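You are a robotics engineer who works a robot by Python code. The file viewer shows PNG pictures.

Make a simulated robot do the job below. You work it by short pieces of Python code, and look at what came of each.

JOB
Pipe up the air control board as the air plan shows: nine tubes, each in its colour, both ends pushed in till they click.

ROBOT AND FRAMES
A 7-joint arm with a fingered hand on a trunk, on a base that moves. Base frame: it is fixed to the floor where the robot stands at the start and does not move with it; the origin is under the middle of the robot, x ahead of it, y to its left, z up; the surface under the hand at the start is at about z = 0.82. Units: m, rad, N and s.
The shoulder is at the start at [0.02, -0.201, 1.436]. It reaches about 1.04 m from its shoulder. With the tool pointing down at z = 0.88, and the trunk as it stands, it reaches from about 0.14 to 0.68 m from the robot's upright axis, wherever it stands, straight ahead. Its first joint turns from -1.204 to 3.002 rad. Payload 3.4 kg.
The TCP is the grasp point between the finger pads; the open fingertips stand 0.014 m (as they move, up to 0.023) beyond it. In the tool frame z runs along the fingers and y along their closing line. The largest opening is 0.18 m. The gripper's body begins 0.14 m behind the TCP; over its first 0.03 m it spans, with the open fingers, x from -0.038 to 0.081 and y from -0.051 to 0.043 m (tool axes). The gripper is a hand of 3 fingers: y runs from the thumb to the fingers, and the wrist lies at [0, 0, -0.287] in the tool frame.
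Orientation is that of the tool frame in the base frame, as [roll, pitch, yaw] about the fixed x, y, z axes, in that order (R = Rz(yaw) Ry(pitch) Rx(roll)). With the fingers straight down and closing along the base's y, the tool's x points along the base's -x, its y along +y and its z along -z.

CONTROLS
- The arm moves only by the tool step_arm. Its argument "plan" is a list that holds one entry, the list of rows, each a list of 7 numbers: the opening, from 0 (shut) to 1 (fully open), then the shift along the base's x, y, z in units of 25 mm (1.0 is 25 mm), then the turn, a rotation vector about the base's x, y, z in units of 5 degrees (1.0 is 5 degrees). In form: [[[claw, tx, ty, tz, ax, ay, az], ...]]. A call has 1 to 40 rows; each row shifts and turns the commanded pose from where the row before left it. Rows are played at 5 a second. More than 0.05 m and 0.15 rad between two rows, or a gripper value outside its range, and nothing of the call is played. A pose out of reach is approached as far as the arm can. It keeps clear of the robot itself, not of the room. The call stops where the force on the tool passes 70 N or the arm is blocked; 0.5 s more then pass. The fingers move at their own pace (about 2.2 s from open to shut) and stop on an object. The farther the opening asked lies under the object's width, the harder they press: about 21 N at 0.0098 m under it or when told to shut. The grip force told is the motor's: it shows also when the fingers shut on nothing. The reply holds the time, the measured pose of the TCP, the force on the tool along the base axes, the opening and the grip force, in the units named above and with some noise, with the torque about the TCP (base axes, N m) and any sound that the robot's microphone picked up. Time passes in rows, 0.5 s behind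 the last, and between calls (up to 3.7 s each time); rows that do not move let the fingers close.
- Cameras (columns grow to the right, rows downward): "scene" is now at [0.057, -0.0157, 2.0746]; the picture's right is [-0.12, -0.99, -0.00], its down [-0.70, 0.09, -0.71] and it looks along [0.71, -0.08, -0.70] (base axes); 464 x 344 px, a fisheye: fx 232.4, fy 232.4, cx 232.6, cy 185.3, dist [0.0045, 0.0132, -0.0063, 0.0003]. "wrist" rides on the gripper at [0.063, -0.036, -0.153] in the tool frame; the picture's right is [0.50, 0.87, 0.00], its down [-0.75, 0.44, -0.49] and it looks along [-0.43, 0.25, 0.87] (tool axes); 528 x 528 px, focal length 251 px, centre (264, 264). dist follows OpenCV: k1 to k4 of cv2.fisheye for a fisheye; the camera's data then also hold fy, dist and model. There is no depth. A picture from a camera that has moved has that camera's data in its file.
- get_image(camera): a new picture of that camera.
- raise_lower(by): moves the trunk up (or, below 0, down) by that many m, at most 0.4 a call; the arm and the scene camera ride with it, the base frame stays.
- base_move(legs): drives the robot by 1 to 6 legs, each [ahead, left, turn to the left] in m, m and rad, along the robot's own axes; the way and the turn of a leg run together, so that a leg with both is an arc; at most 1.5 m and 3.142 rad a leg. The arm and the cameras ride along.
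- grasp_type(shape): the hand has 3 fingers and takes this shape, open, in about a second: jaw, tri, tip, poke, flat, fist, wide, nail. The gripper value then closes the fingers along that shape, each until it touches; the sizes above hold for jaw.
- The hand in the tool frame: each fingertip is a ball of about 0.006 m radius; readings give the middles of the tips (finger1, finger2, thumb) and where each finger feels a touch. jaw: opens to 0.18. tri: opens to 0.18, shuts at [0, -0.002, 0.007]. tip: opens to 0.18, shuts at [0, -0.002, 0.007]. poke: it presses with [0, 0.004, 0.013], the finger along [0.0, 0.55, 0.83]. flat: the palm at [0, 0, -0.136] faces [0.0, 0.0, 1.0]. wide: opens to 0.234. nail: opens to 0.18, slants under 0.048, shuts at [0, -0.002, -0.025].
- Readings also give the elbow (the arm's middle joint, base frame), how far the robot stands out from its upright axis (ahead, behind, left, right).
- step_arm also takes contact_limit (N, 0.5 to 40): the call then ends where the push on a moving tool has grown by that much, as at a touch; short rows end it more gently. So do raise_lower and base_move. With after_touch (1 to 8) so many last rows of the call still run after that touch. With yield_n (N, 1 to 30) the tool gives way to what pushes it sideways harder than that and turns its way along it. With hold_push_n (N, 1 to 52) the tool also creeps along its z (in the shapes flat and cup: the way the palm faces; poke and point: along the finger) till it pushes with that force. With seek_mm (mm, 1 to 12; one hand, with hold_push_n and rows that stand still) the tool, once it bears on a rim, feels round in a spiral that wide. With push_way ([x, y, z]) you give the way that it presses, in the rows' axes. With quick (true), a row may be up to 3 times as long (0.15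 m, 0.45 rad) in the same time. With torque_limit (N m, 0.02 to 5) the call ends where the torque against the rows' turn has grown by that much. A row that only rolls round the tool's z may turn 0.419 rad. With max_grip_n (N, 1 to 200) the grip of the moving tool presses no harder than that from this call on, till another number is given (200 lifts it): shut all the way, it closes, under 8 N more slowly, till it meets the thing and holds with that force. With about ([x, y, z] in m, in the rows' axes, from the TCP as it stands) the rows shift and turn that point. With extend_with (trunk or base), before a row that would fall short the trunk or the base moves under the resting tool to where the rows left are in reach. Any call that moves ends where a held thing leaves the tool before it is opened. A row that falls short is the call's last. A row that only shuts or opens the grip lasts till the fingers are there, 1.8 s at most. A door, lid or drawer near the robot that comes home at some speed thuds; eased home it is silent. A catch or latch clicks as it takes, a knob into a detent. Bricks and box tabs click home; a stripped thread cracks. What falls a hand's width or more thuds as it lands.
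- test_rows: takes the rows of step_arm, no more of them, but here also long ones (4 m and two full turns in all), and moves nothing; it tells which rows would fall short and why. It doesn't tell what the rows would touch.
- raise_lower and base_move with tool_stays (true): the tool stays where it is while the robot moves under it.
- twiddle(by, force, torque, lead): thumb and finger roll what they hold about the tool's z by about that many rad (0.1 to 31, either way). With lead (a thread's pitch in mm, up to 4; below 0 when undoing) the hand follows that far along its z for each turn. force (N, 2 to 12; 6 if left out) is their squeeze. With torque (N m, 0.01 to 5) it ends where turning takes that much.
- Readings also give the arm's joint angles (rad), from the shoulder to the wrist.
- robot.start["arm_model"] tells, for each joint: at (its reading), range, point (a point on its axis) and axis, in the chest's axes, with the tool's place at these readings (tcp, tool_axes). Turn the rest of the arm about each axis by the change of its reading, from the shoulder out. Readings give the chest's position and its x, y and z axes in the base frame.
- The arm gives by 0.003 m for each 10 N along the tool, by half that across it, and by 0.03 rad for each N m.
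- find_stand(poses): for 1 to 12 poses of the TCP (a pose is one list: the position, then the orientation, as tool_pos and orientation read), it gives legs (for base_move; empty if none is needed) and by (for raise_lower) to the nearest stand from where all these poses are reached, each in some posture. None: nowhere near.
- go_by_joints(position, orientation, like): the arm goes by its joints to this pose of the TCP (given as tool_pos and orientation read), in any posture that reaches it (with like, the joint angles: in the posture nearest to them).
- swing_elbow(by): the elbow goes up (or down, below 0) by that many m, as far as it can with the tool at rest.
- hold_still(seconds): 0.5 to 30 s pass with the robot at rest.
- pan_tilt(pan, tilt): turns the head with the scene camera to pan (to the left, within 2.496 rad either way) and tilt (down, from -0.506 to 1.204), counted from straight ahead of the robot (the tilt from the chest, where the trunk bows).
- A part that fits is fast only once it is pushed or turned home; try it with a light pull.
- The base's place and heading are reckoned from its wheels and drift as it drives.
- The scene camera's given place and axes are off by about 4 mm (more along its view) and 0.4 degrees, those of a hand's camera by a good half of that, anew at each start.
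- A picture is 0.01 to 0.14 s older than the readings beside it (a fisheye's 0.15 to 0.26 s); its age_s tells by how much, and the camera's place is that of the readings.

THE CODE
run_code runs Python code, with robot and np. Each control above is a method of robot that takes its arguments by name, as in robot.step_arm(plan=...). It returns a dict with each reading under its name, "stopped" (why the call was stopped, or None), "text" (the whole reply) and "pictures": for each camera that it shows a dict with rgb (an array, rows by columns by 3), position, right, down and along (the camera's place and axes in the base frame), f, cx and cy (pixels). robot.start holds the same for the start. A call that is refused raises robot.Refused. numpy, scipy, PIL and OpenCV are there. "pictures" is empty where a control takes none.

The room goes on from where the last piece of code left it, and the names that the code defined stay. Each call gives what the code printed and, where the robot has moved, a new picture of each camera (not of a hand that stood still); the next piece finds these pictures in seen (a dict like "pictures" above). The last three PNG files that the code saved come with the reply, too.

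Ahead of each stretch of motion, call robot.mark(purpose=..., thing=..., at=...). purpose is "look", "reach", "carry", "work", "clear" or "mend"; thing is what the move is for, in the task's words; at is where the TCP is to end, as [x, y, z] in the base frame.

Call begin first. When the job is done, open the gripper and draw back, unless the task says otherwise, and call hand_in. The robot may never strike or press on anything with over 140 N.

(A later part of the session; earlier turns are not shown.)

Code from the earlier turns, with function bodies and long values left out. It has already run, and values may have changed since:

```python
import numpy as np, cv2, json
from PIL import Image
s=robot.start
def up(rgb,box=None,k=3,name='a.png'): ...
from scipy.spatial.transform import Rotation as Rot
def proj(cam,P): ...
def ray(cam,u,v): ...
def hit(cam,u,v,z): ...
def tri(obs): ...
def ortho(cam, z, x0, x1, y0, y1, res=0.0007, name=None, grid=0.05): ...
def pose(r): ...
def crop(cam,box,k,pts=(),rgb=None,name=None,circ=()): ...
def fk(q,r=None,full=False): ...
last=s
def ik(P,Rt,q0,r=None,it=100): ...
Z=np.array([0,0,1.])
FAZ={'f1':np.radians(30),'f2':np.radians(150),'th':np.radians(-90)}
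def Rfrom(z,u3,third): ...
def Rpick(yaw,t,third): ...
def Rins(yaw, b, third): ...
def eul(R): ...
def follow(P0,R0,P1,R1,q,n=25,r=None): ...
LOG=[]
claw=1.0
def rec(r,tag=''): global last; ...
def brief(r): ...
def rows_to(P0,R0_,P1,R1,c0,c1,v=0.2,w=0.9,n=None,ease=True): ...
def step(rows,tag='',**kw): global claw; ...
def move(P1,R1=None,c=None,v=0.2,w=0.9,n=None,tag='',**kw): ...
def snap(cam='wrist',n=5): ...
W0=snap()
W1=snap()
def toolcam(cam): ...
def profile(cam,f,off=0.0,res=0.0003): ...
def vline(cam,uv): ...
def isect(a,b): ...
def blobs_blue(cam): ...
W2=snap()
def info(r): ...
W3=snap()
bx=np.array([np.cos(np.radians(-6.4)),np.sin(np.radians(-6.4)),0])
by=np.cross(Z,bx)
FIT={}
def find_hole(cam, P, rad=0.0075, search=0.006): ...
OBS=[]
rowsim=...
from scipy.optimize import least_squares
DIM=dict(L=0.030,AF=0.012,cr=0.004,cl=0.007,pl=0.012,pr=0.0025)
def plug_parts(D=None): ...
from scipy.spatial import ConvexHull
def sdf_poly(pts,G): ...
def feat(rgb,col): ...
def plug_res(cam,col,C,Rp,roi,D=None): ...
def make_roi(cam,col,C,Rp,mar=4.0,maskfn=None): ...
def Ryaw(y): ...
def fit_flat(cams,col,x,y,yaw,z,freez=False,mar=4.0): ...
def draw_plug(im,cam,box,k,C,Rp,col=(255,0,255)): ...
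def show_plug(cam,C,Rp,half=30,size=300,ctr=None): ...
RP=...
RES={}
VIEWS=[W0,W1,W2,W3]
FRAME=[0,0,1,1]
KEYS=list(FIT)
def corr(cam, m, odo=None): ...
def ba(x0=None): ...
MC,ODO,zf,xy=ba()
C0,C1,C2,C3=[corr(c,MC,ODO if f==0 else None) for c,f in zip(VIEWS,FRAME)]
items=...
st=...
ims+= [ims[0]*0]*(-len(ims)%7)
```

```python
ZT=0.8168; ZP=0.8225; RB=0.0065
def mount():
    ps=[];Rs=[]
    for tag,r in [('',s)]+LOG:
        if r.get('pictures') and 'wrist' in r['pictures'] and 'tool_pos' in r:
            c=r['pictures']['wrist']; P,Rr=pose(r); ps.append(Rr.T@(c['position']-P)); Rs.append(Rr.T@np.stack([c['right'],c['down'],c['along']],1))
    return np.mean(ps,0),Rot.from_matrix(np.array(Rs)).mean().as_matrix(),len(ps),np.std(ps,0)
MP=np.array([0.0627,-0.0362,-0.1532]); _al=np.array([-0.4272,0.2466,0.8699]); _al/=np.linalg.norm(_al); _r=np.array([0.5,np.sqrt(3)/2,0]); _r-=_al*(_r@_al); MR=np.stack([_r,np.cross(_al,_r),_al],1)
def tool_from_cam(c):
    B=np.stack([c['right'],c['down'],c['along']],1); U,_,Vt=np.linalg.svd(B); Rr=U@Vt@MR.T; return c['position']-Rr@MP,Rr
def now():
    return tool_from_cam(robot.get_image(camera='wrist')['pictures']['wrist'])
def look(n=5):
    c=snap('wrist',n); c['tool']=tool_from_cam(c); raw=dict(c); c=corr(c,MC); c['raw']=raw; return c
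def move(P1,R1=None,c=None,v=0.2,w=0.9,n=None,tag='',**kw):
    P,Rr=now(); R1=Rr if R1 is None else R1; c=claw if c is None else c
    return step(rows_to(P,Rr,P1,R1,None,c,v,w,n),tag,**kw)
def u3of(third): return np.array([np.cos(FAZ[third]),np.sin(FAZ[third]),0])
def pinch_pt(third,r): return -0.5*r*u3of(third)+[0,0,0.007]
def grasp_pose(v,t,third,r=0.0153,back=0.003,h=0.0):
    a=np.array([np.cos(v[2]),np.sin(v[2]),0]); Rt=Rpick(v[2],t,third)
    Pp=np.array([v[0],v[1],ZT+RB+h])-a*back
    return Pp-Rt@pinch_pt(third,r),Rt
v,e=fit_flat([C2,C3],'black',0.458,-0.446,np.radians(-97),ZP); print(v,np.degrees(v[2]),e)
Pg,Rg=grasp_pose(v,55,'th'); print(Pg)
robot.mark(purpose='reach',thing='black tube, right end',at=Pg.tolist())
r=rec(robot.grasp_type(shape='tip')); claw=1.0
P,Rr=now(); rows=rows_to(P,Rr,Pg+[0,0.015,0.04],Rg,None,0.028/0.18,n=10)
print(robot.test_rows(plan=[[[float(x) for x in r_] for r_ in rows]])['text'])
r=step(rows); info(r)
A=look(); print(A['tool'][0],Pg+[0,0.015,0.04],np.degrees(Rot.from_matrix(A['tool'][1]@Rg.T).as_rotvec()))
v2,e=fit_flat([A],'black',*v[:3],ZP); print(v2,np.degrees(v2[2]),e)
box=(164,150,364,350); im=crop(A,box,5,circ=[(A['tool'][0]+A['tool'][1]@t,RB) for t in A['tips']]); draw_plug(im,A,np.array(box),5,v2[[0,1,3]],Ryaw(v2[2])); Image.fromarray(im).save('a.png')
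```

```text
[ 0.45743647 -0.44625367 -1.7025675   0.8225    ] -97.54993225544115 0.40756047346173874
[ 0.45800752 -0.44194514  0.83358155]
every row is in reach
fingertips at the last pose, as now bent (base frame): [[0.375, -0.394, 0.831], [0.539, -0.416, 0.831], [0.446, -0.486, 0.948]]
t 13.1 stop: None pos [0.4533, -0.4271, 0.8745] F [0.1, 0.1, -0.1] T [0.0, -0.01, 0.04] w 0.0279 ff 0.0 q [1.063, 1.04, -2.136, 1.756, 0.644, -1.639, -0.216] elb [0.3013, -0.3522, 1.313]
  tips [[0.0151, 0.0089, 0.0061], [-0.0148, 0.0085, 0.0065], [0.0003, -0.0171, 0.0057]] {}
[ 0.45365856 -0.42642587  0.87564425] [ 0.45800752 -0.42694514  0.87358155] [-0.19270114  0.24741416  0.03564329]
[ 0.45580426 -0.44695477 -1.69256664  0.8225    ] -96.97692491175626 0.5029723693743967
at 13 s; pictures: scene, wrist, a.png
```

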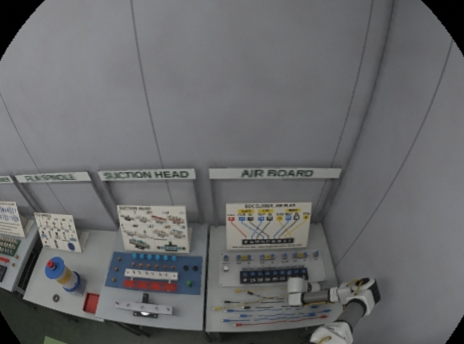

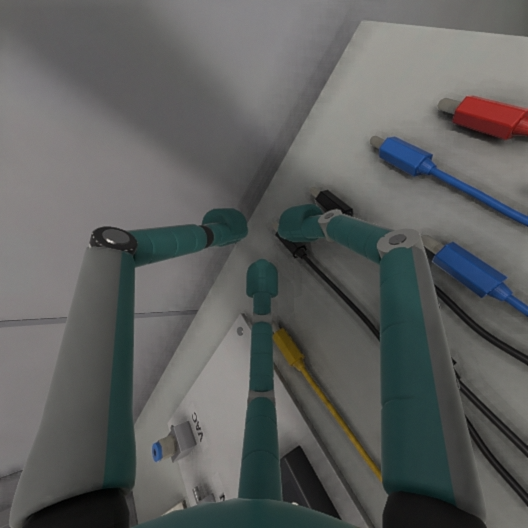

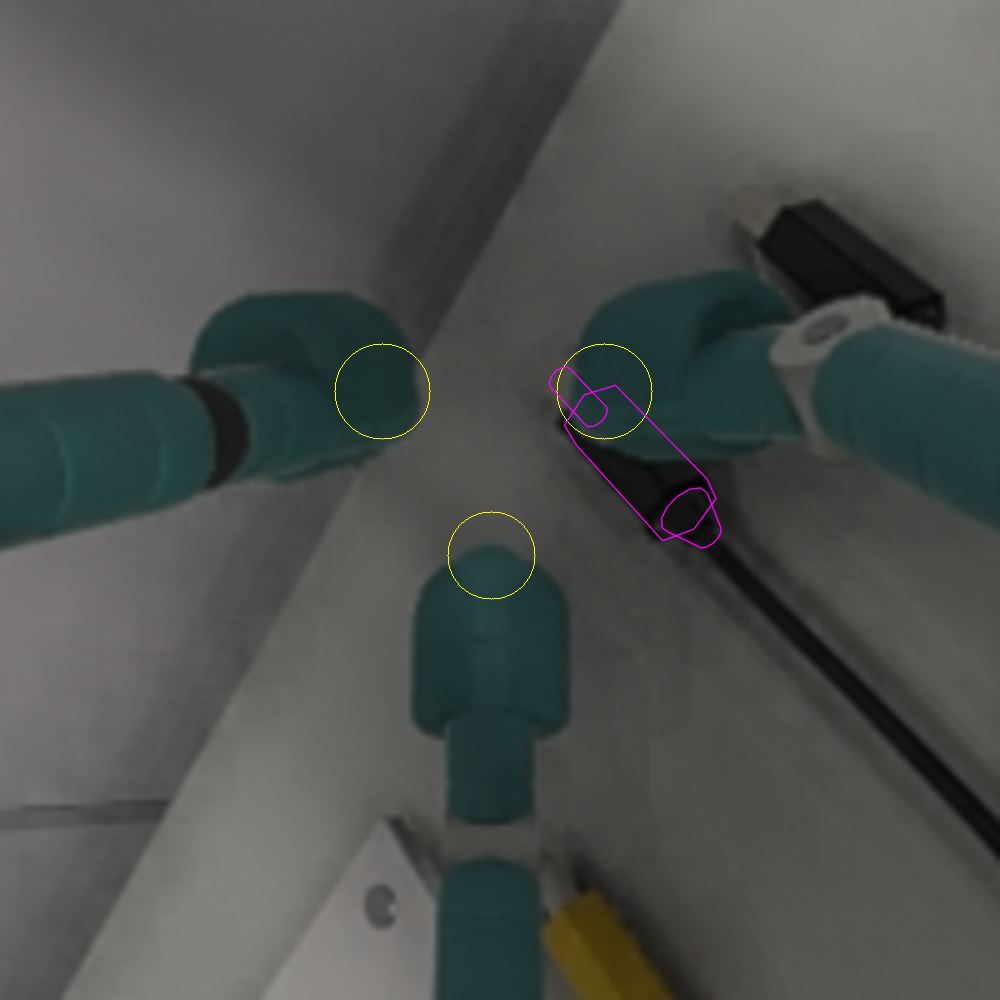

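```python
ims=[]
for col,p in [('red',(0.341,-0.368,-96)),('blue',(0.370,-0.396,-97)),('blue',(0.411,-0.333,-97)),('yellow',(0.527,-0.394,-96))]:
    vv,e=fit_flat([C1,C3],col,p[0],p[1],np.radians(p[2]),ZP); va,e2=fit_flat([A],col,*vv[:3],ZP); vz,e3=fit_flat([C1,C3,A],col,*vv[:3],ZP,True)
    print(col,np.round(vv,4),np.round(va-vv,4),np.round(vz,4),e2); ims.append(show_plug(A,va[[0,1,3]],Ryaw(va[2]),55,330))
a=np.hstack(ims); b=np.hstack([profile(A,'f1',0.006),profile(A,'f1',0.0)]); b=np.pad(b,((0,0),(0,a.shape[1]-b.shape[1]),(0,0)))
Image.fromarray(np.vstack([a,b])).save('a.png'); print(mount())
```

```text
red [ 0.34   -0.372  -1.6706  0.8225] [-0.0036 -0.0006 -0.0049  0.    ] [ 0.3403 -0.3688 -1.6735  0.8313] 0.33572732918728926
blue [ 0.3687 -0.4003 -1.7083  0.8225] [-0.003  -0.0009  0.0022  0.    ] [ 0.3673 -0.398  -1.7107  0.8279] 0.26600833581531697
blue [ 0.4095 -0.3359 -1.7039  0.8225] [-0.0022  0.0007 -0.0068  0.    ] [ 0.4075 -0.3351 -1.7125  0.8234] 0.2762050043069882
yellow [ 0.5295 -0.3955 -1.6839  0.8225] [ 0.0003 -0.0008  0.0002  0.    ] [ 0.5292 -0.3956 -1.6825  0.8233] 0.19694724467649574
(array([ 0.06347526, -0.03547112, -0.15415765]), array([[ 5.00181528e-01, -7.54223207e-01, -4.25400743e-01],
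       [ 8.65920544e-01,  4.35788221e-01,  2.45499974e-01],
       [ 2.22855562e-04, -4.91157795e-01,  8.71070589e-01]]), 1, array([0., 0., 0.]))
at 13 s; pictures: a.png
```

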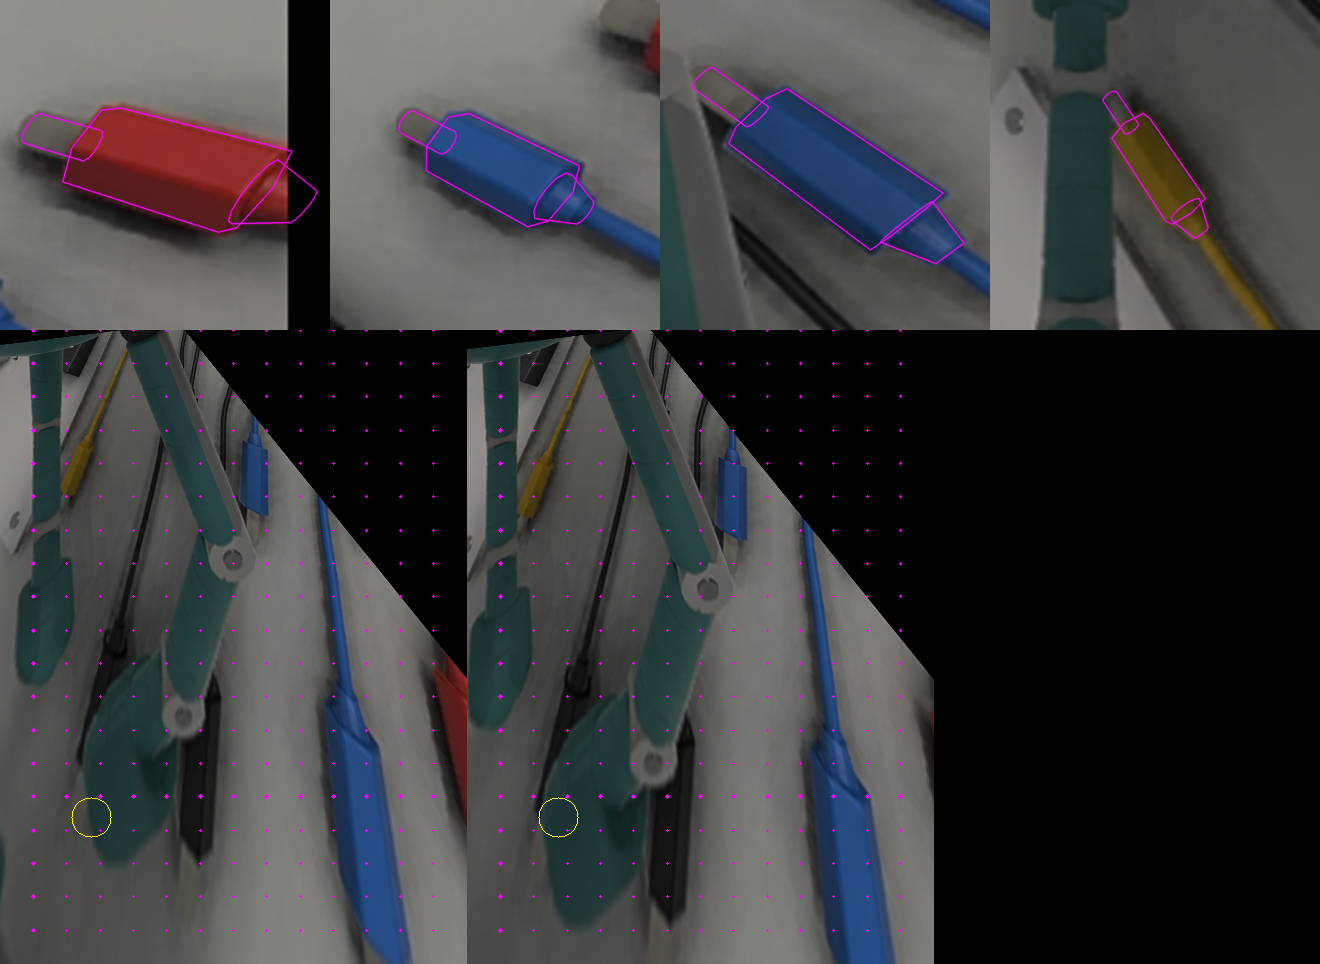

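```python
RB=0.006
v=np.array([0.4560,-0.4465,np.radians(-97.2),ZP])
Pg,Rg=grasp_pose(v,42,'th',r=0.0205,back=0.003)
a=np.array([np.cos(v[2]),np.sin(v[2]),0])
T1=Pg+[0,0,0.017]-a*0.004
r=move(T1,Rg,c=0.034/0.18,n=5); info(r)
B=look(); print(B['tool'][0]-T1,np.degrees(Rot.from_matrix(B['tool'][1]@Rg.T).as_rotvec()))
v2,e=fit_flat([B],'black',*v[:3],ZP); print(v2,np.degrees(v2[2]),e)
def view(A,plugs=(),box=(184,170,344,330),k=6,pts=(),name='a.png',circ=()):
    im=crop(A,box,k,pts=pts,circ=[(A['tool'][0]+A['tool'][1]@t,RB) for t in A['tips']]+list(circ))
    for C,Rp in plugs: draw_plug(im,A,np.array(box),k,C,Rp)
    if name: Image.fromarray(im).save(name)
    return im
view(B,[(v2[[0,1,3]],Ryaw(v2[2]))]);
```

```text
t 14.8 stop: None pos [0.4572, -0.4428, 0.8502] F [-0.8, 0.5, -0.2] T [0.01, 0.01, 0.05] w 0.0338 ff 0.1 q [1.073, 1.166, -2.093, 1.763, 0.658, -1.372, -0.325] elb [0.2655, -0.377, 1.3355]
  tips [[0.0201, 0.0116, 0.0068], [-0.0201, 0.0122, 0.0076], [0.0004, -0.0228, 0.0071]] {}
[ 0.00050217  0.00013563 -0.0024339 ] [ 0.12287204 -0.40706274 -0.27500449]
[ 0.45591846 -0.44640695 -1.70092784  0.8225    ] -97.45598659875483 0.41398959210755487
at 15 s; pictures: scene, wrist, a.png
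```

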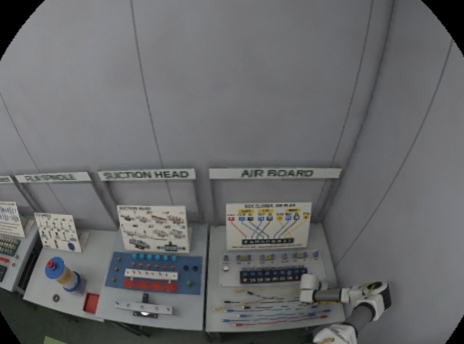

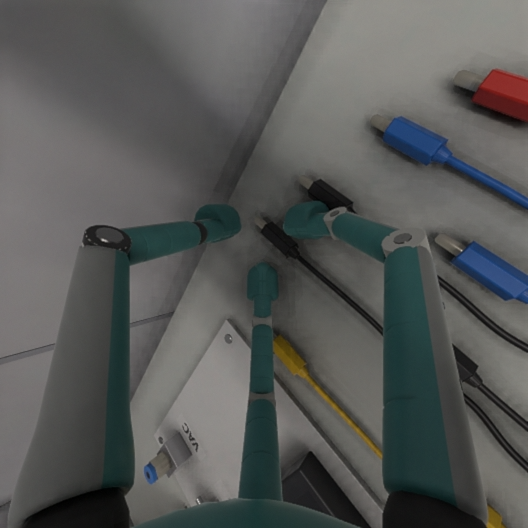

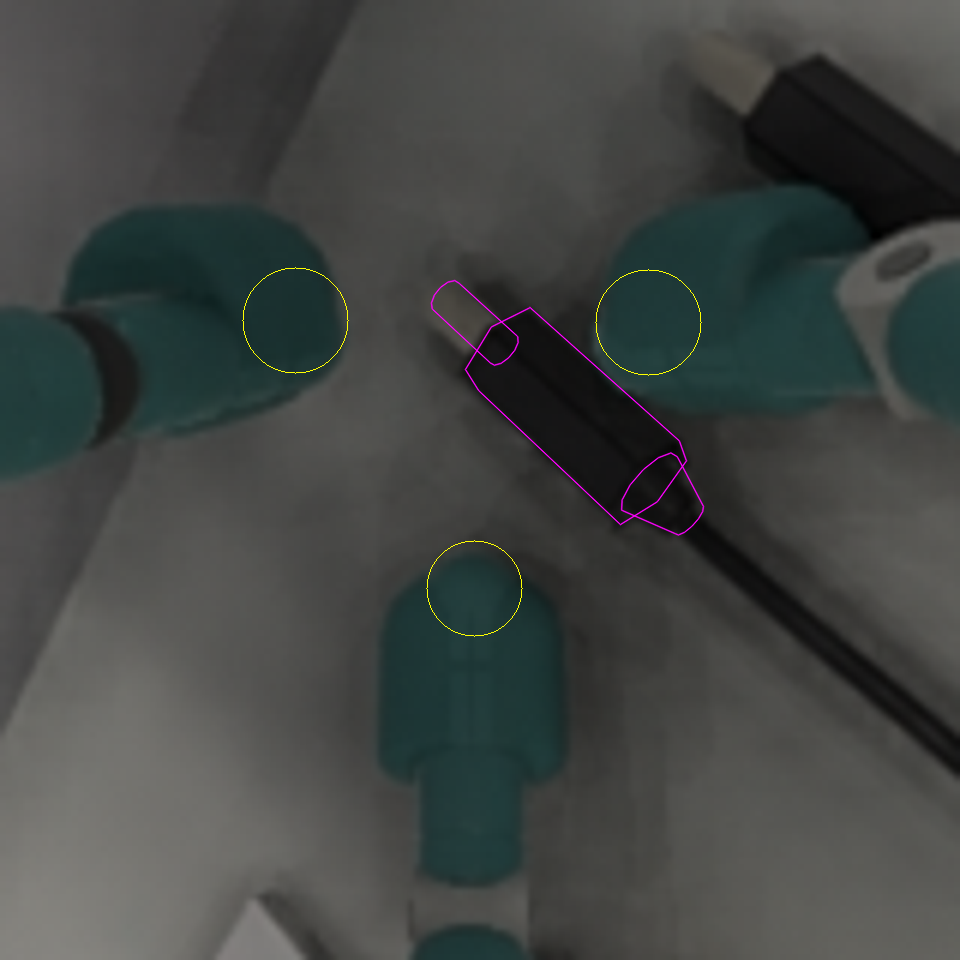

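```python
Pg,Rg=grasp_pose(v2,42,'th',r=0.0232,back=0.003)
Pg=Pg-a*0.003   # the pinch line moves forward as the fingers close
P,Rr=now(); print(P,Pg)
rows=rows_to(P,Rr,Pg+[0,0,0.008],Rg,None,claw,n=2,ease=False)+[[claw,0,0,-0.0015/0.025,0,0,0]]*8
r=step(rows,contact_limit=2.5); info(r); print(r['text'][:300])
B2=look(); Pt,Rt=B2['tool']; print(Pt-Pg,[np.round(Pt+Rt@t,4) for t in B2['tips']])
v3,e=fit_flat([B2],'black',*v2[:3],ZP); print(v3,np.degrees(v3[2]),e)
view(B2,[(v2[[0,1,3]],Ryaw(v2[2]))]);
```

```text
[ 0.45701186 -0.44232976  0.8494267 ] [ 0.45617292 -0.44435925  0.83576393]
t 17.0 stop: stopped in row 8: the force on the tool changed by as much as was asked; the commanded pose now lies on the row's line, as far along as the tool got pos [0.4567, -0.4436, 0.8409] F [0.0, 0.5, 2.4] T [0.01, 0.02, -0.05] w 0.0329 ff 0.1 q [1.056, 1.15, -2.091, 1.731, 0.663, -1.354, -0.33] elb [0.2701, -0.3754, 1.331]
  tips [[0.0197, 0.0116, 0.0074], [-0.0202, 0.0111, 0.0072], [0.0004, -0.0228, 0.0071]] {'touch': [[0.018, 0.0142, 0.0149], [-0.0178, 0.0152, 0.0157], None], 'stopped in row 8': "the force on the tool changed by as much as was asked; the commanded pose now lies on the row's line, as far along as the tool got"}
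time_s: 17.0
tool_pos: [0.4567, -0.4436, 0.8409]
orientation: [-2.413, -0.004, 3.011]
ft_force: [0.0, 0.5, 2.4]
ft_torque: [0.01, 0.02, -0.05]
gripper_width: 0.0329
finger_force: 0.1
shape: tip
fingertips: [[0.0197, 0.0116, 0.0074], [-0.0202, 0.0111, 0.0072], [0.0004, -0.0228, 0.0071]]
touch: [[0.01
[-0.0008683  -0.00054844  0.00469722] [array([ 0.4362, -0.4386,  0.8273]), array([ 0.4757, -0.4441,  0.8276]), array([ 0.4521, -0.4664,  0.8504])]
[ 0.45537928 -0.44733358 -1.69226604  0.8225    ] -96.95970175137516 0.49948162886617
at 17 s; pictures: scene, wrist, a.png
```

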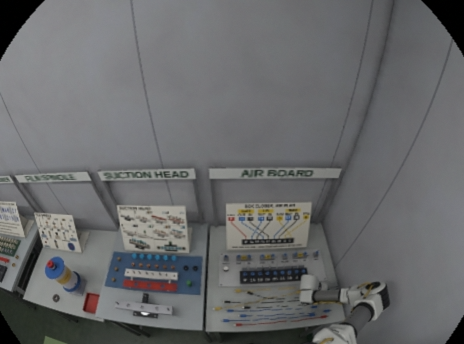

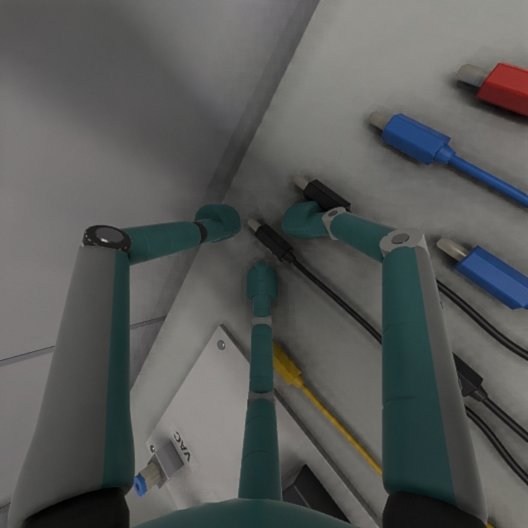

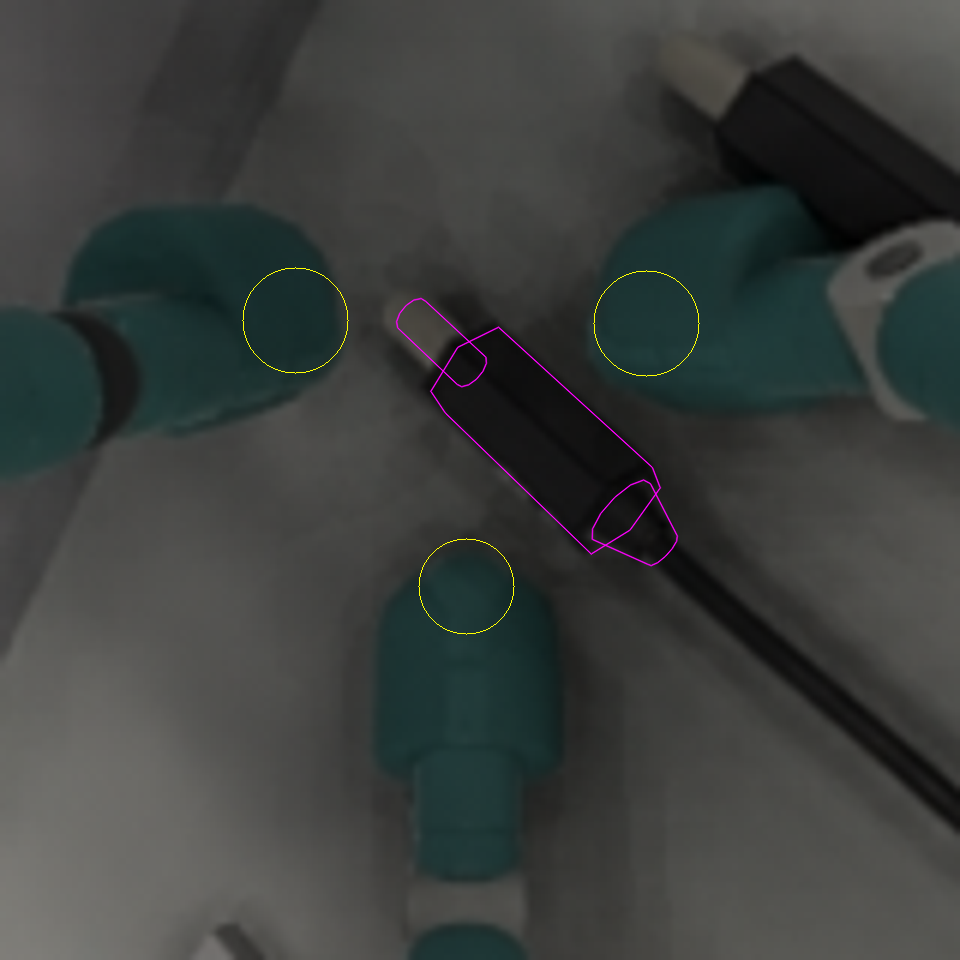

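```python
ZT=0.8193; ZP=ZT+0.0058
v3,e=fit_flat([B,B2],'black',*v2[:3],ZP); print(v3,np.degrees(v3[2]),e)
Pt,Rt=B2['tool']; a=np.array([np.cos(v3[2]),np.sin(v3[2]),0]); b=np.cross(Z,a)
pp=Pt+Rt@pinch_pt('th',0.0147); d=pp-v3[[0,1,3]]; print('pinch vs centre: along,lat,up',d@a,d@b,d[2])
sh=(-b*(d@b)+a*(-0.003-d@a))/0.025
W=lambda w:w/0.18
rows=[[W(0.027),*(sh/2+[0,0,-0.001/0.025]),0,0,0],[W(0.020),*(sh/2+[0,0,-0.0012/0.025]),0,0,0],[W(0.007),0,0,-0.0004/0.025,0,0,0],[W(0.007),0,0,0,0,0,0],[W(0.007),0,0,0,0,0,0]]
r=step(rows); info(r)
G=look(); Pt,Rt=G['tool']; print([np.round(Pt+Rt@t,4) for t in G['tips']])
if r.get('touch'): print([None if t is None else np.round(Pt+Rt@t,4) for t in r['touch']])
view(G,[(v3[[0,1,3]],Ryaw(v3[2]))]);
```

```text
[ 0.45478908 -0.44530287 -1.69834066  0.8251    ] -97.30775195966946 0.470407648184323
pinch vs centre: along,lat,up -0.001275471946379647 0.0004194095136415847 0.0052442408909145755
t 18.2 stop: None pos [0.456, -0.4426, 0.8363] F [0.1, 1.0, -1.0] T [-0.02, -0.01, -0.01] w 0.0192 ff 21.2 q [1.049, 1.141, -2.091, 1.726, 0.663, -1.351, -0.323] elb [0.2712, -0.3711, 1.3285]
  tips [[0.0084, 0.0013, 0.0034], [-0.0098, 0.0029, 0.0039], [0.0007, -0.0034, 0.0016]] {'mean force': [0.08, 0.28, -0.07], 'touch': [[0.0059, 0.0036, 0.0101], [-0.0069, 0.0046, 0.0088], [0.0009, -0.0022, 0.0072]]}
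[array([ 0.446, -0.442,  0.834]), array([ 0.4641, -0.4435,  0.8325]), array([ 0.4533, -0.4453,  0.8385])]
[array([ 0.4481, -0.445 ,  0.8275]), array([ 0.461 , -0.4451,  0.8277]), array([ 0.4527, -0.4481,  0.8335])]
at 18 s; pictures: scene, wrist, a.png
```

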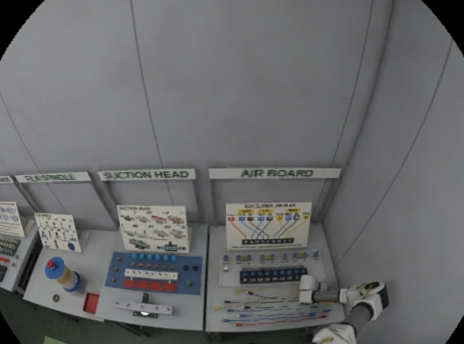

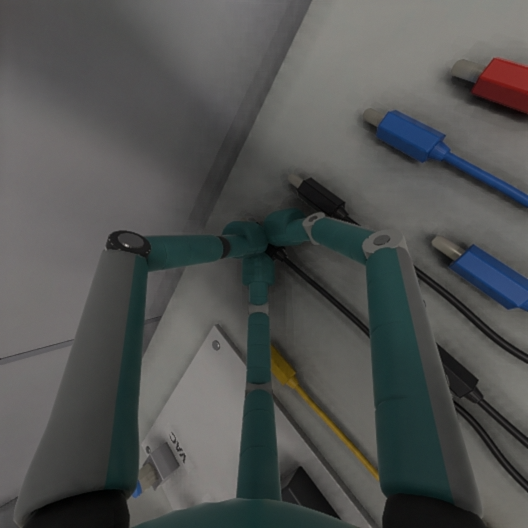

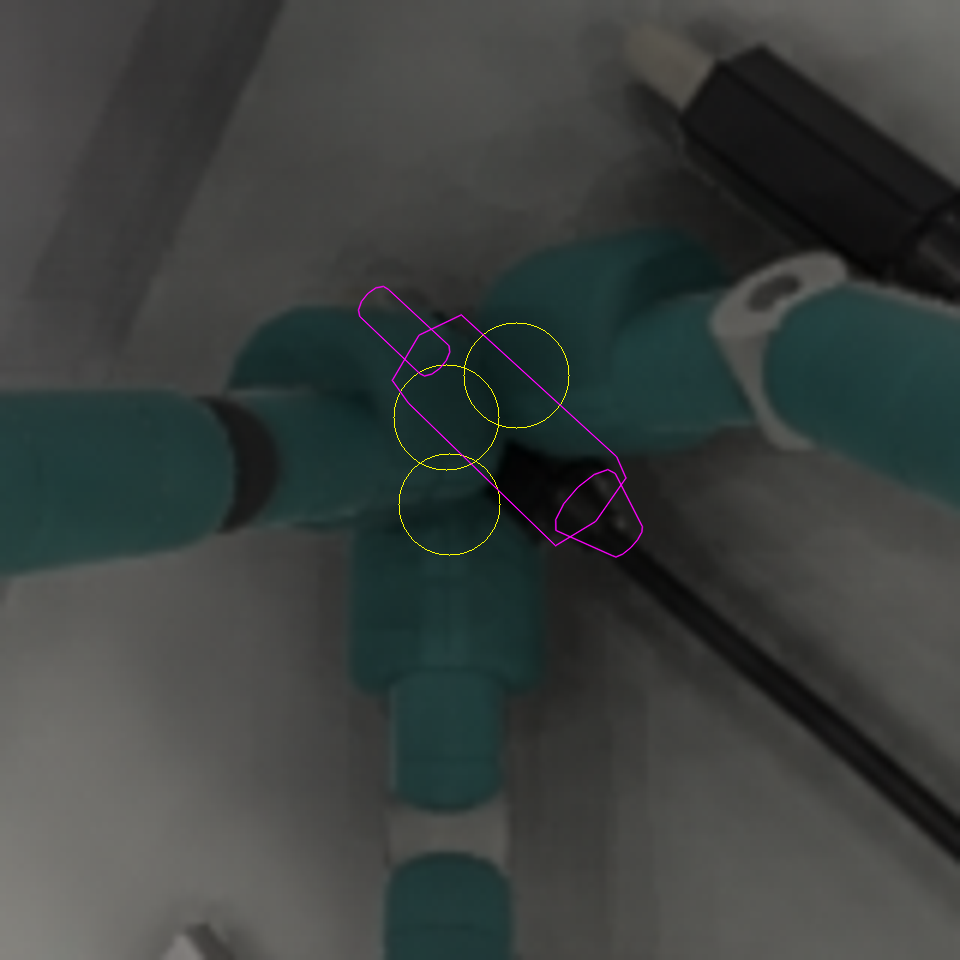

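```python
robot.mark(purpose='carry',thing='black tube, right end',at=(FIT['TI']+[0,0,0.03]).tolist())
r=step([[claw,0,0,0.003/0.025,0,0,0]]+[[claw,0,0,0.006/0.025,0,0,0]]*2); info(r)
G2=look(); Pt,Rt=G2['tool']
def inhand(A,C,Rp): Pt,Rt=A['tool']; return Rt.T@(C-Pt),Rt.T@Rp
def inworld(A,c,rp): Pt,Rt=A['tool']; return Pt+Rt@c,Rt@rp
H=inhand(G,v3[[0,1,3]],Ryaw(v3[2]))
def bright(im,g=0.6): return (255*(im/255.)**g).astype(np.uint8)
Image.fromarray(bright(np.hstack([view(G,[],box=(214,200,324,310),name=None),view(G2,[inworld(G2,*H)],box=(214,200,324,310),name=None)]))).save('a.png')
```

```text
t 19.3 stop: None pos [0.4568, -0.4431, 0.8516] F [0.8, 0.1, -0.4] T [-0.02, 0.01, 0.01] w 0.0192 ff 20.6 q [1.068, 1.169, -2.08, 1.766, 0.663, -1.379, -0.337] elb [0.2652, -0.3776, 1.3366]
  tips [[0.0084, 0.0013, 0.0034], [-0.0098, 0.0029, 0.0039], [0.0007, -0.0034, 0.0016]] {'touch': [[0.0055, 0.0037, 0.0102], [-0.0063, 0.0037, 0.0092], [0.0002, -0.0024, 0.0068]]}
at 19 s; pictures: scene, wrist, a.png
```

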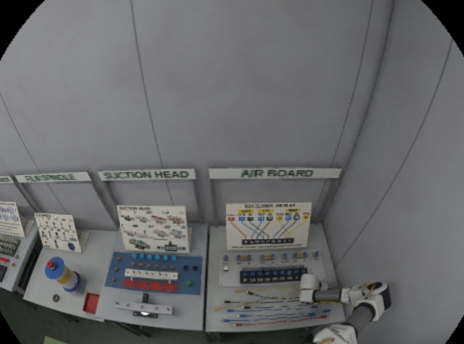

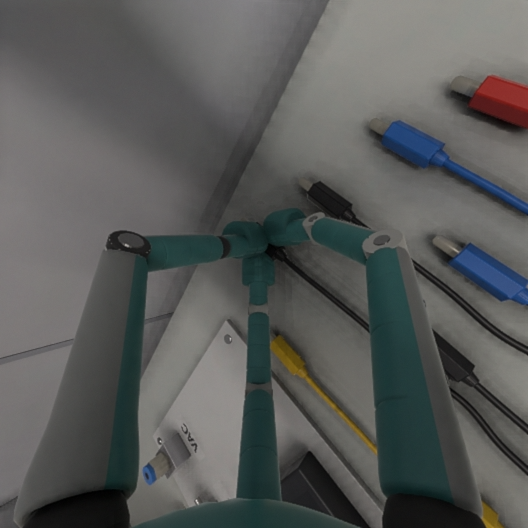

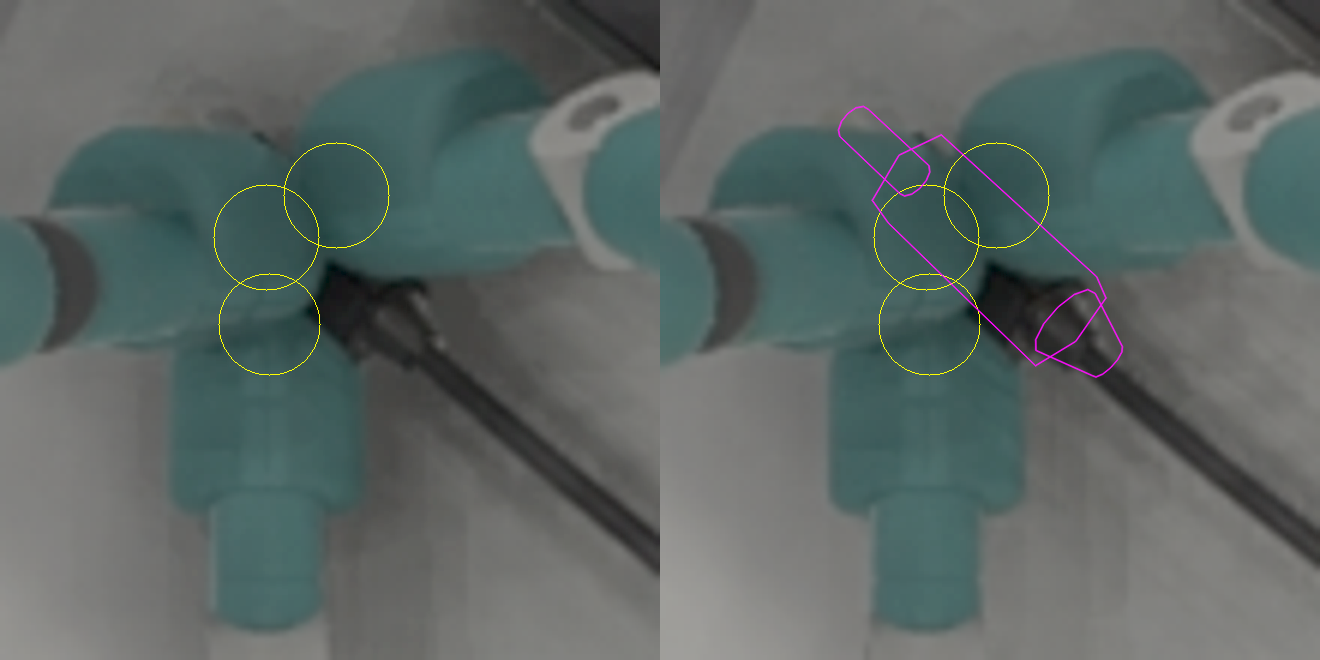

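```python
DIM.update(L=0.0278,AF=0.0116,pr=0.003,pl=0.012)
G2=look(20)
H=inhand(G,v3[[0,1,3]]+a*0.0022+Z*0.0028,Ryaw(v3[2])); print(H[0], 'pinch in plug frame', H[1].T@(np.array([-0.0005,0.0039,0.0096])-H[0]))
Image.fromarray(bright(np.hstack([view(G2,[],box=(234,205,304,275),k=9,name=None),view(G2,[inworld(G2,*H)],box=(234,205,304,275),k=9,name=None)]),0.5)).save('a.png')
TIPL=lambda: DIM['L']/2+DIM['pl']
def ins_pose(H,F,psi,h):
    psi=np.radians(psi); top=-np.array([np.cos(psi),np.sin(psi),0]); Rp=np.stack([-Z,np.cross(top,-Z),top],1)
    Rt=Rp@H[1].T; C=np.array(F)+Z*(h+TIPL()); return C-Rt@H[0],Rt
P,Rr=now()
for psi in (-20,0,20,35):
    Pi,Ri=ins_pose(H,FIT['3B'],psi,0.015); q,e=follow(P,Rr,Pi,Ri,last['joint angles'])
    print(psi,np.round(Pi,3),np.round(np.degrees(Rot.from_matrix(Ri@Rr.T).magnitude())),np.round(q,2),round(e,4),np.round(fk(q,full=True)[2][[3,5]],2).tolist())
```

```text
[-0.0008024   0.00212461  0.0108407 ] pinch in plug frame [-0.00215182 -0.00029449 -0.00025638]
-20 [ 0.623 -0.229  0.915] 128.0 [ 0.7   1.21 -1.69  1.94 -0.24 -1.01  2.03] 0.0 [[0.22, -0.39, 1.3], [0.42, -0.16, 1.11]]
0 [ 0.622 -0.232  0.915] 116.0 [ 0.6   1.33 -1.59  1.83 -0.5  -0.55  2.  ] 0.0 [[0.19, -0.4, 1.33], [0.41, -0.23, 1.11]]
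20 [ 0.622 -0.236  0.915] 106.0 [-0.06  1.29 -0.76  1.69 -0.36 -0.05  1.47] 0.0001 [[0.13, -0.4, 1.3], [0.42, -0.31, 1.11]]
35 [ 0.623 -0.238  0.915] 99.0 [ 0.87  1.39 -1.57  1.76  2.14 -0.14 -0.96] 0.0002 [[0.19, -0.41, 1.37], [0.45, -0.36, 1.11]]
at 19 s; pictures: a.png
```

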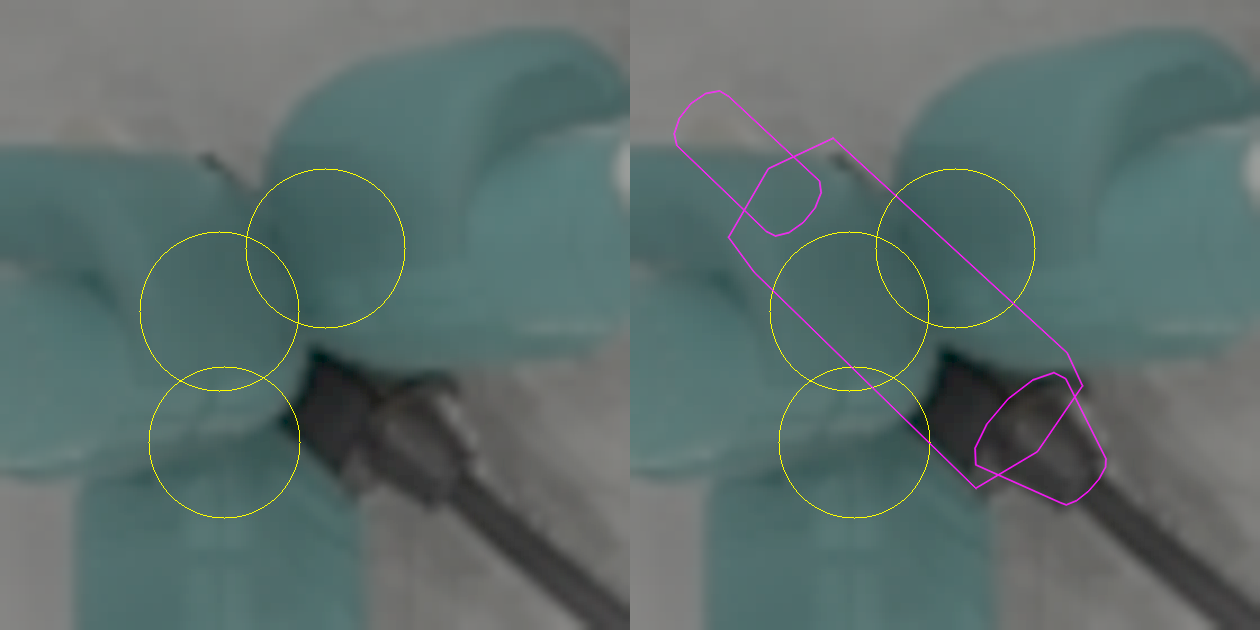

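```python
def swivel(P,Rt,q,dz,steps=12):
    out=[]
    for i in range(steps):
        p,Rr,pts,axs=fk(q,None,True); J=np.vstack([np.cross(axs,p-pts).T,axs.T]); n=np.linalg.svd(J)[2][-1]
        de=np.cross(axs[:3],pts[3]-pts[:3]).T@n[:3]; n=n*np.sign(de[2]*dz); 
        st=min(0.3,abs(dz)/max(abs(de[2]),1e-3)); q,e=ik(P,Rt,q+n*st); out.append((q,fk(q,full=True)[2][3],e))
    return out
P,Rr=now(); Pi,Ri=ins_pose(H,FIT['3B'],-10,0.015)
for q,el,e in swivel(P,Rr,np.array(last['joint angles']),-0.03,8):
    q2,e2=follow(P,Rr,Pi,Ri,q); print(np.round(q,2),np.round(el,2),round(e,4),'->',np.round(q2,2),np.round(fk(q2,full=True)[2][3],2),round(e2,4))
print(np.round(fk(np.array(last['joint angles']),full=True)[2],3))
```

```text
[ 0.89  1.18 -1.86  1.74  0.62 -1.42 -0.4 ] [ 0.25 -0.38  1.32] 0.0001 -> [ 0.48  1.27 -1.45  1.9  -0.34 -0.78  1.92] [ 0.19 -0.4   1.31] 0.0
[ 0.71  1.18 -1.63  1.74  0.58 -1.46 -0.46] [ 0.23 -0.38  1.3 ] 0.0 -> [ 0.27  1.24 -1.2   1.91 -0.32 -0.77  1.82] [ 0.17 -0.39  1.29] 0.0
[ 0.54  1.17 -1.4   1.73  0.52 -1.5  -0.52] [ 0.21 -0.38  1.28] 0.0 -> [ 0.03  1.17 -0.89  1.92 -0.27 -0.77  1.65] [ 0.14 -0.38  1.26] 0.0
[ 0.37  1.14 -1.18  1.72  0.47 -1.54 -0.59] [ 0.2  -0.37  1.26] 0.0 -> [-0.21  0.98 -0.53  1.94 -0.18 -0.77  1.33] [ 0.1  -0.35  1.21] 0.0
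[ 0.22  1.08 -0.96  1.7   0.39 -1.58 -0.68] [ 0.18 -0.36  1.24] 0.0001 -> [-0.3   0.65 -0.21  1.96 -0.04 -0.81  0.82] [ 0.06 -0.26  1.13] 0.0
[ 0.09  1.   -0.75  1.69  0.3  -1.62 -0.78] [ 0.16 -0.35  1.21] 0.0002 -> [-0.28  0.35  0.01  1.98  0.05 -0.89  0.39] [ 0.05 -0.17  1.08] 0.0
[-0.01  0.9  -0.56  1.66  0.19 -1.65 -0.9 ] [ 0.14 -0.33  1.18] 0.0 -> [-0.22  0.13  0.16  1.99  0.1  -0.95  0.09] [ 0.07 -0.09  1.06] 0.0
[-0.06  0.78 -0.4   1.64  0.07 -1.66 -1.03] [ 0.13 -0.3   1.15] 0.0001 -> [-0.15 -0.03  0.28  1.99  0.11 -1.   -0.13] [ 0.09 -0.03  1.05] 0.0
[[ 0.118  0.037  1.435]
 [ 0.118 -0.038  1.435]
 [ 0.157 -0.144  1.413]
 [ 0.264 -0.381  1.335]
 [ 0.323 -0.349  1.238]
 [ 0.479 -0.249  1.069]
 [ 0.474 -0.285  1.028]]
at 19 s; pictures: none, as the robot has not moved
```

```python
r=rec(robot.swing_elbow(by=-0.13)); info(r)
P,Rr=now(); Pi,Ri=ins_pose(H,FIT['3B'],-10,0.03)
def path_rows(way,Rs,c,v=0.15,w=0.6,n=None,rot_win=(0.0,1.0)):
    # smooth Bezier through control points 'way'; orientation slerped from Rs[0] to Rs[1]
    way=np.array(way,float); u=np.linspace(0,1,200); pts=way[None].repeat(200,0)
    while pts.shape[1]>1: pts=pts[:,:-1]*(1-u[:,None,None])+pts[:,1:]*u[:,None,None]
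    pts=pts[:,0]; sl=np.r_[0,np.cumsum(np.linalg.norm(np.diff(pts,axis=0),axis=1))]
    rv=Rot.from_matrix(Rs[1]@Rs[0].T).as_rotvec(); ang=np.linalg.norm(rv)
    if n is None: n=int(max(3,np.ceil(sl[-1]/v/0.2*1.25),np.ceil(ang/w/0.2*1.25/(rot_win[1]-rot_win[0]))))
    t=np.linspace(0,1,n+1); ez=lambda t:0.5*t+0.5*(3*t**2-2*t**3); S=ez(t); Sr=ez(np.clip((t-rot_win[0])/(rot_win[1]-rot_win[0]),0,1))
    Q=np.stack([np.interp(S*sl[-1],sl,pts[:,i]) for i in range(3)],1)
    return [[float(c)]+[float(x) for x in (Q[i+1]-Q[i])/0.025]+[float(x) for x in np.degrees(rv)*(Sr[i+1]-Sr[i])/5] for i in range(n)]
rows=path_rows([P,P+[0,0,0.09],Pi+[-0.06,-0.03,0.04],Pi],[Rr,Ri],claw,rot_win=(0.08,0.97)); print(len(rows))
print(robot.test_rows(plan=[rows])['text'])
r=step(rows[:len(rows)*6//10]); info(r); rest=rows[len(rows)*6//10:]
M1=look(); S2=snap('scene'); up(S2['rgb'],(200,190,380,330),6,'a.png')
```

```text
t 21.6 stop: None pos [0.4566, -0.4435, 0.8515] F [-0.2, 0.0, 0.1] T [-0.03, 0.03, 0.01] w 0.0191 ff 20.9 q [0.054, 0.981, -0.698, 1.695, 0.267, -1.632, -0.812] elb [0.1554, -0.3416, 1.2052]
  tips [[0.0084, 0.0013, 0.0034], [-0.0098, 0.0029, 0.0039], [0.0007, -0.0034, 0.0016]] {'touch': [[0.0067, 0.0044, 0.0103], [-0.0057, 0.0042, 0.0087], [0.0012, -0.002, 0.0073]]}
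25
every row is in reach
fingertips at the last pose, as now bent (base frame): [[0.628, -0.224, 0.928], [0.626, -0.241, 0.929], [0.622, -0.232, 0.927]]
t 25.2 stop: None pos [0.5416, -0.3132, 0.947] F [0.0, -0.2, 0.2] T [-0.01, 0.05, -0.02] w 0.019 ff 21.1 q [-0.264, 0.815, -0.007, 2.129, 0.466, -1.435, -0.075] elb [0.0815, -0.3141, 1.1717]
  tips [[0.0084, 0.0013, 0.0034], [-0.0098, 0.0029, 0.0039], [0.0007, -0.0034, 0.0016]] {'touch': [[0.006, 0.003, 0.0099], [-0.0055, 0.0044, 0.0084], [0.001, -0.0021, 0.0078]]}
at 25 s; pictures: scene, wrist, a.png
```

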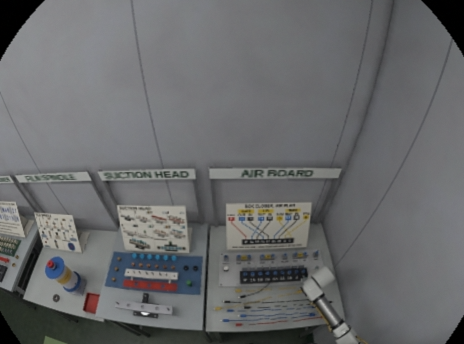

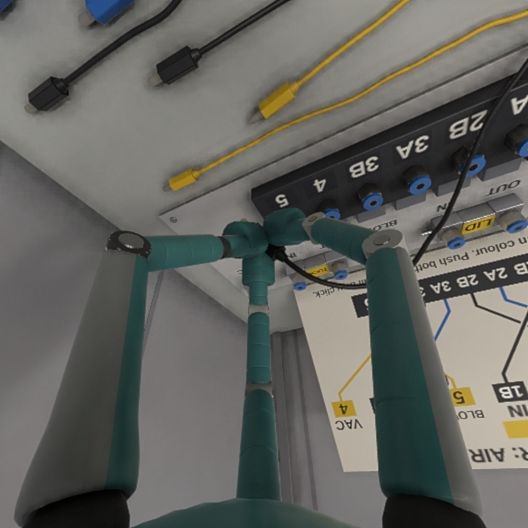

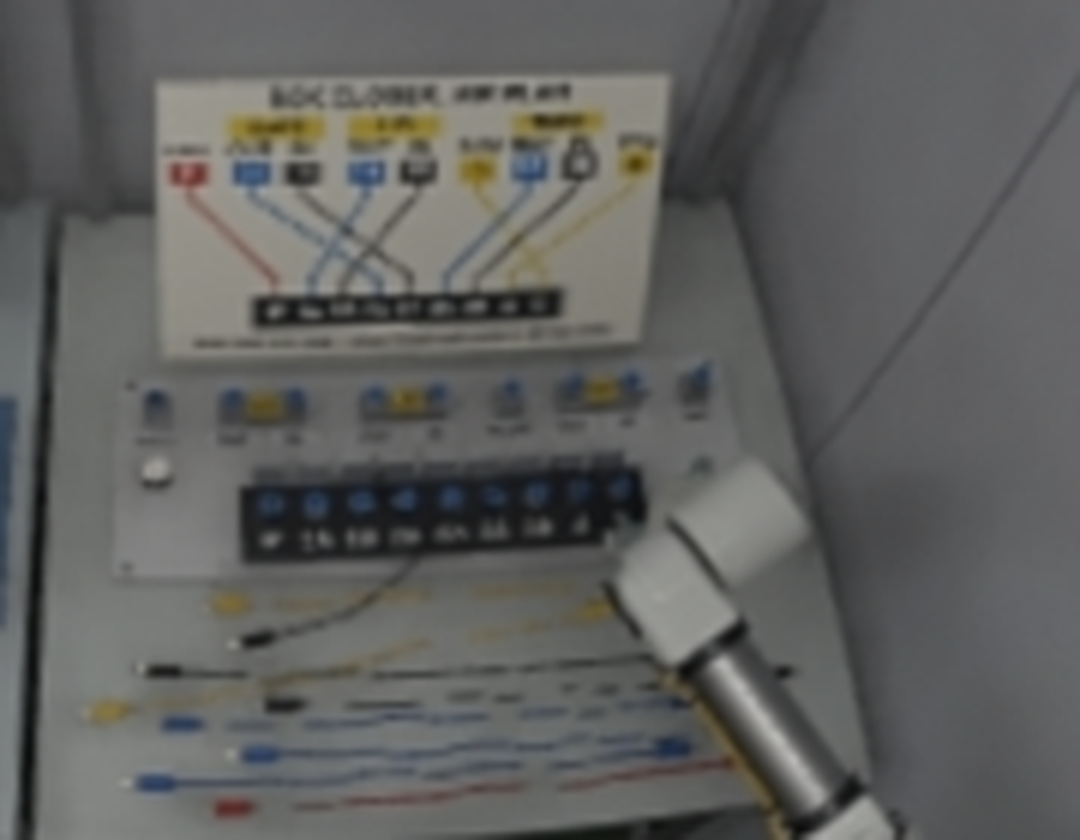

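```python
r=step(rest); info(r)
M2=look(10); Pt,Rt=M2['tool']; print(Pt-Pi,np.degrees(Rot.from_matrix(Rt@Ri.T).as_rotvec()))
C,Rp=inworld(M2,*H)
def ringpts(F,r=0.009): an=np.linspace(0,2*np.pi,12,endpoint=False); return [F+r*np.array([np.cos(x),np.sin(x),0]) for x in an]+[F]
Image.fromarray(bright(np.hstack([view(M2,[],box=(204,160,334,290),k=5,name=None),view(M2,[(C,Rp)],box=(204,160,334,290),k=5,name=None,pts=ringpts(FIT['3B']))]),0.7)).save('a.png')
for k in FIT:
    uv=proj(M2,FIT[k])
    if uv.min()>10 and uv.max()<518:
        Q,sc,_=find_hole(M2,FIT[k],search=0.008)
        if sc>0.7: print(k,np.round(Q-FIT[k],4),round(sc,2))
Image.fromarray(np.rot90(M1['rgb'],2)[:270,:264]).resize((792,810),Image.BICUBIC).save('b.png')
```

```text
t 27.7 stop: None pos [0.6219, -0.2322, 0.9309] F [-0.3, 0.4, -0.6] T [0.01, -0.03, -0.05] w 0.019 ff 20.7 q [-0.264, 0.274, 0.065, 2.032, 0.066, -0.949, 0.29] elb [0.0516, -0.1416, 1.0699]
  tips [[0.0084, 0.0013, 0.0034], [-0.0098, 0.0029, 0.0039], [0.0007, -0.0034, 0.0016]] {'touch': [[0.0062, 0.0027, 0.0098], [-0.0054, 0.0038, 0.0087], [0.001, -0.0018, 0.0059]]}
[2.32367873e-05 1.21789000e-03 6.07405272e-04] [-0.00611449 -0.08710526 -0.25353657]
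2B [-0.0025 -0.0015  0.    ] 0.78
3A [-0.0023 -0.0015  0.    ] 0.81
5 [-0.0021 -0.0022  0.    ] 0.84
LI [-0.0028 -0.002   0.    ] 0.81
at 28 s; pictures: scene, wrist, a.png, b.png
```

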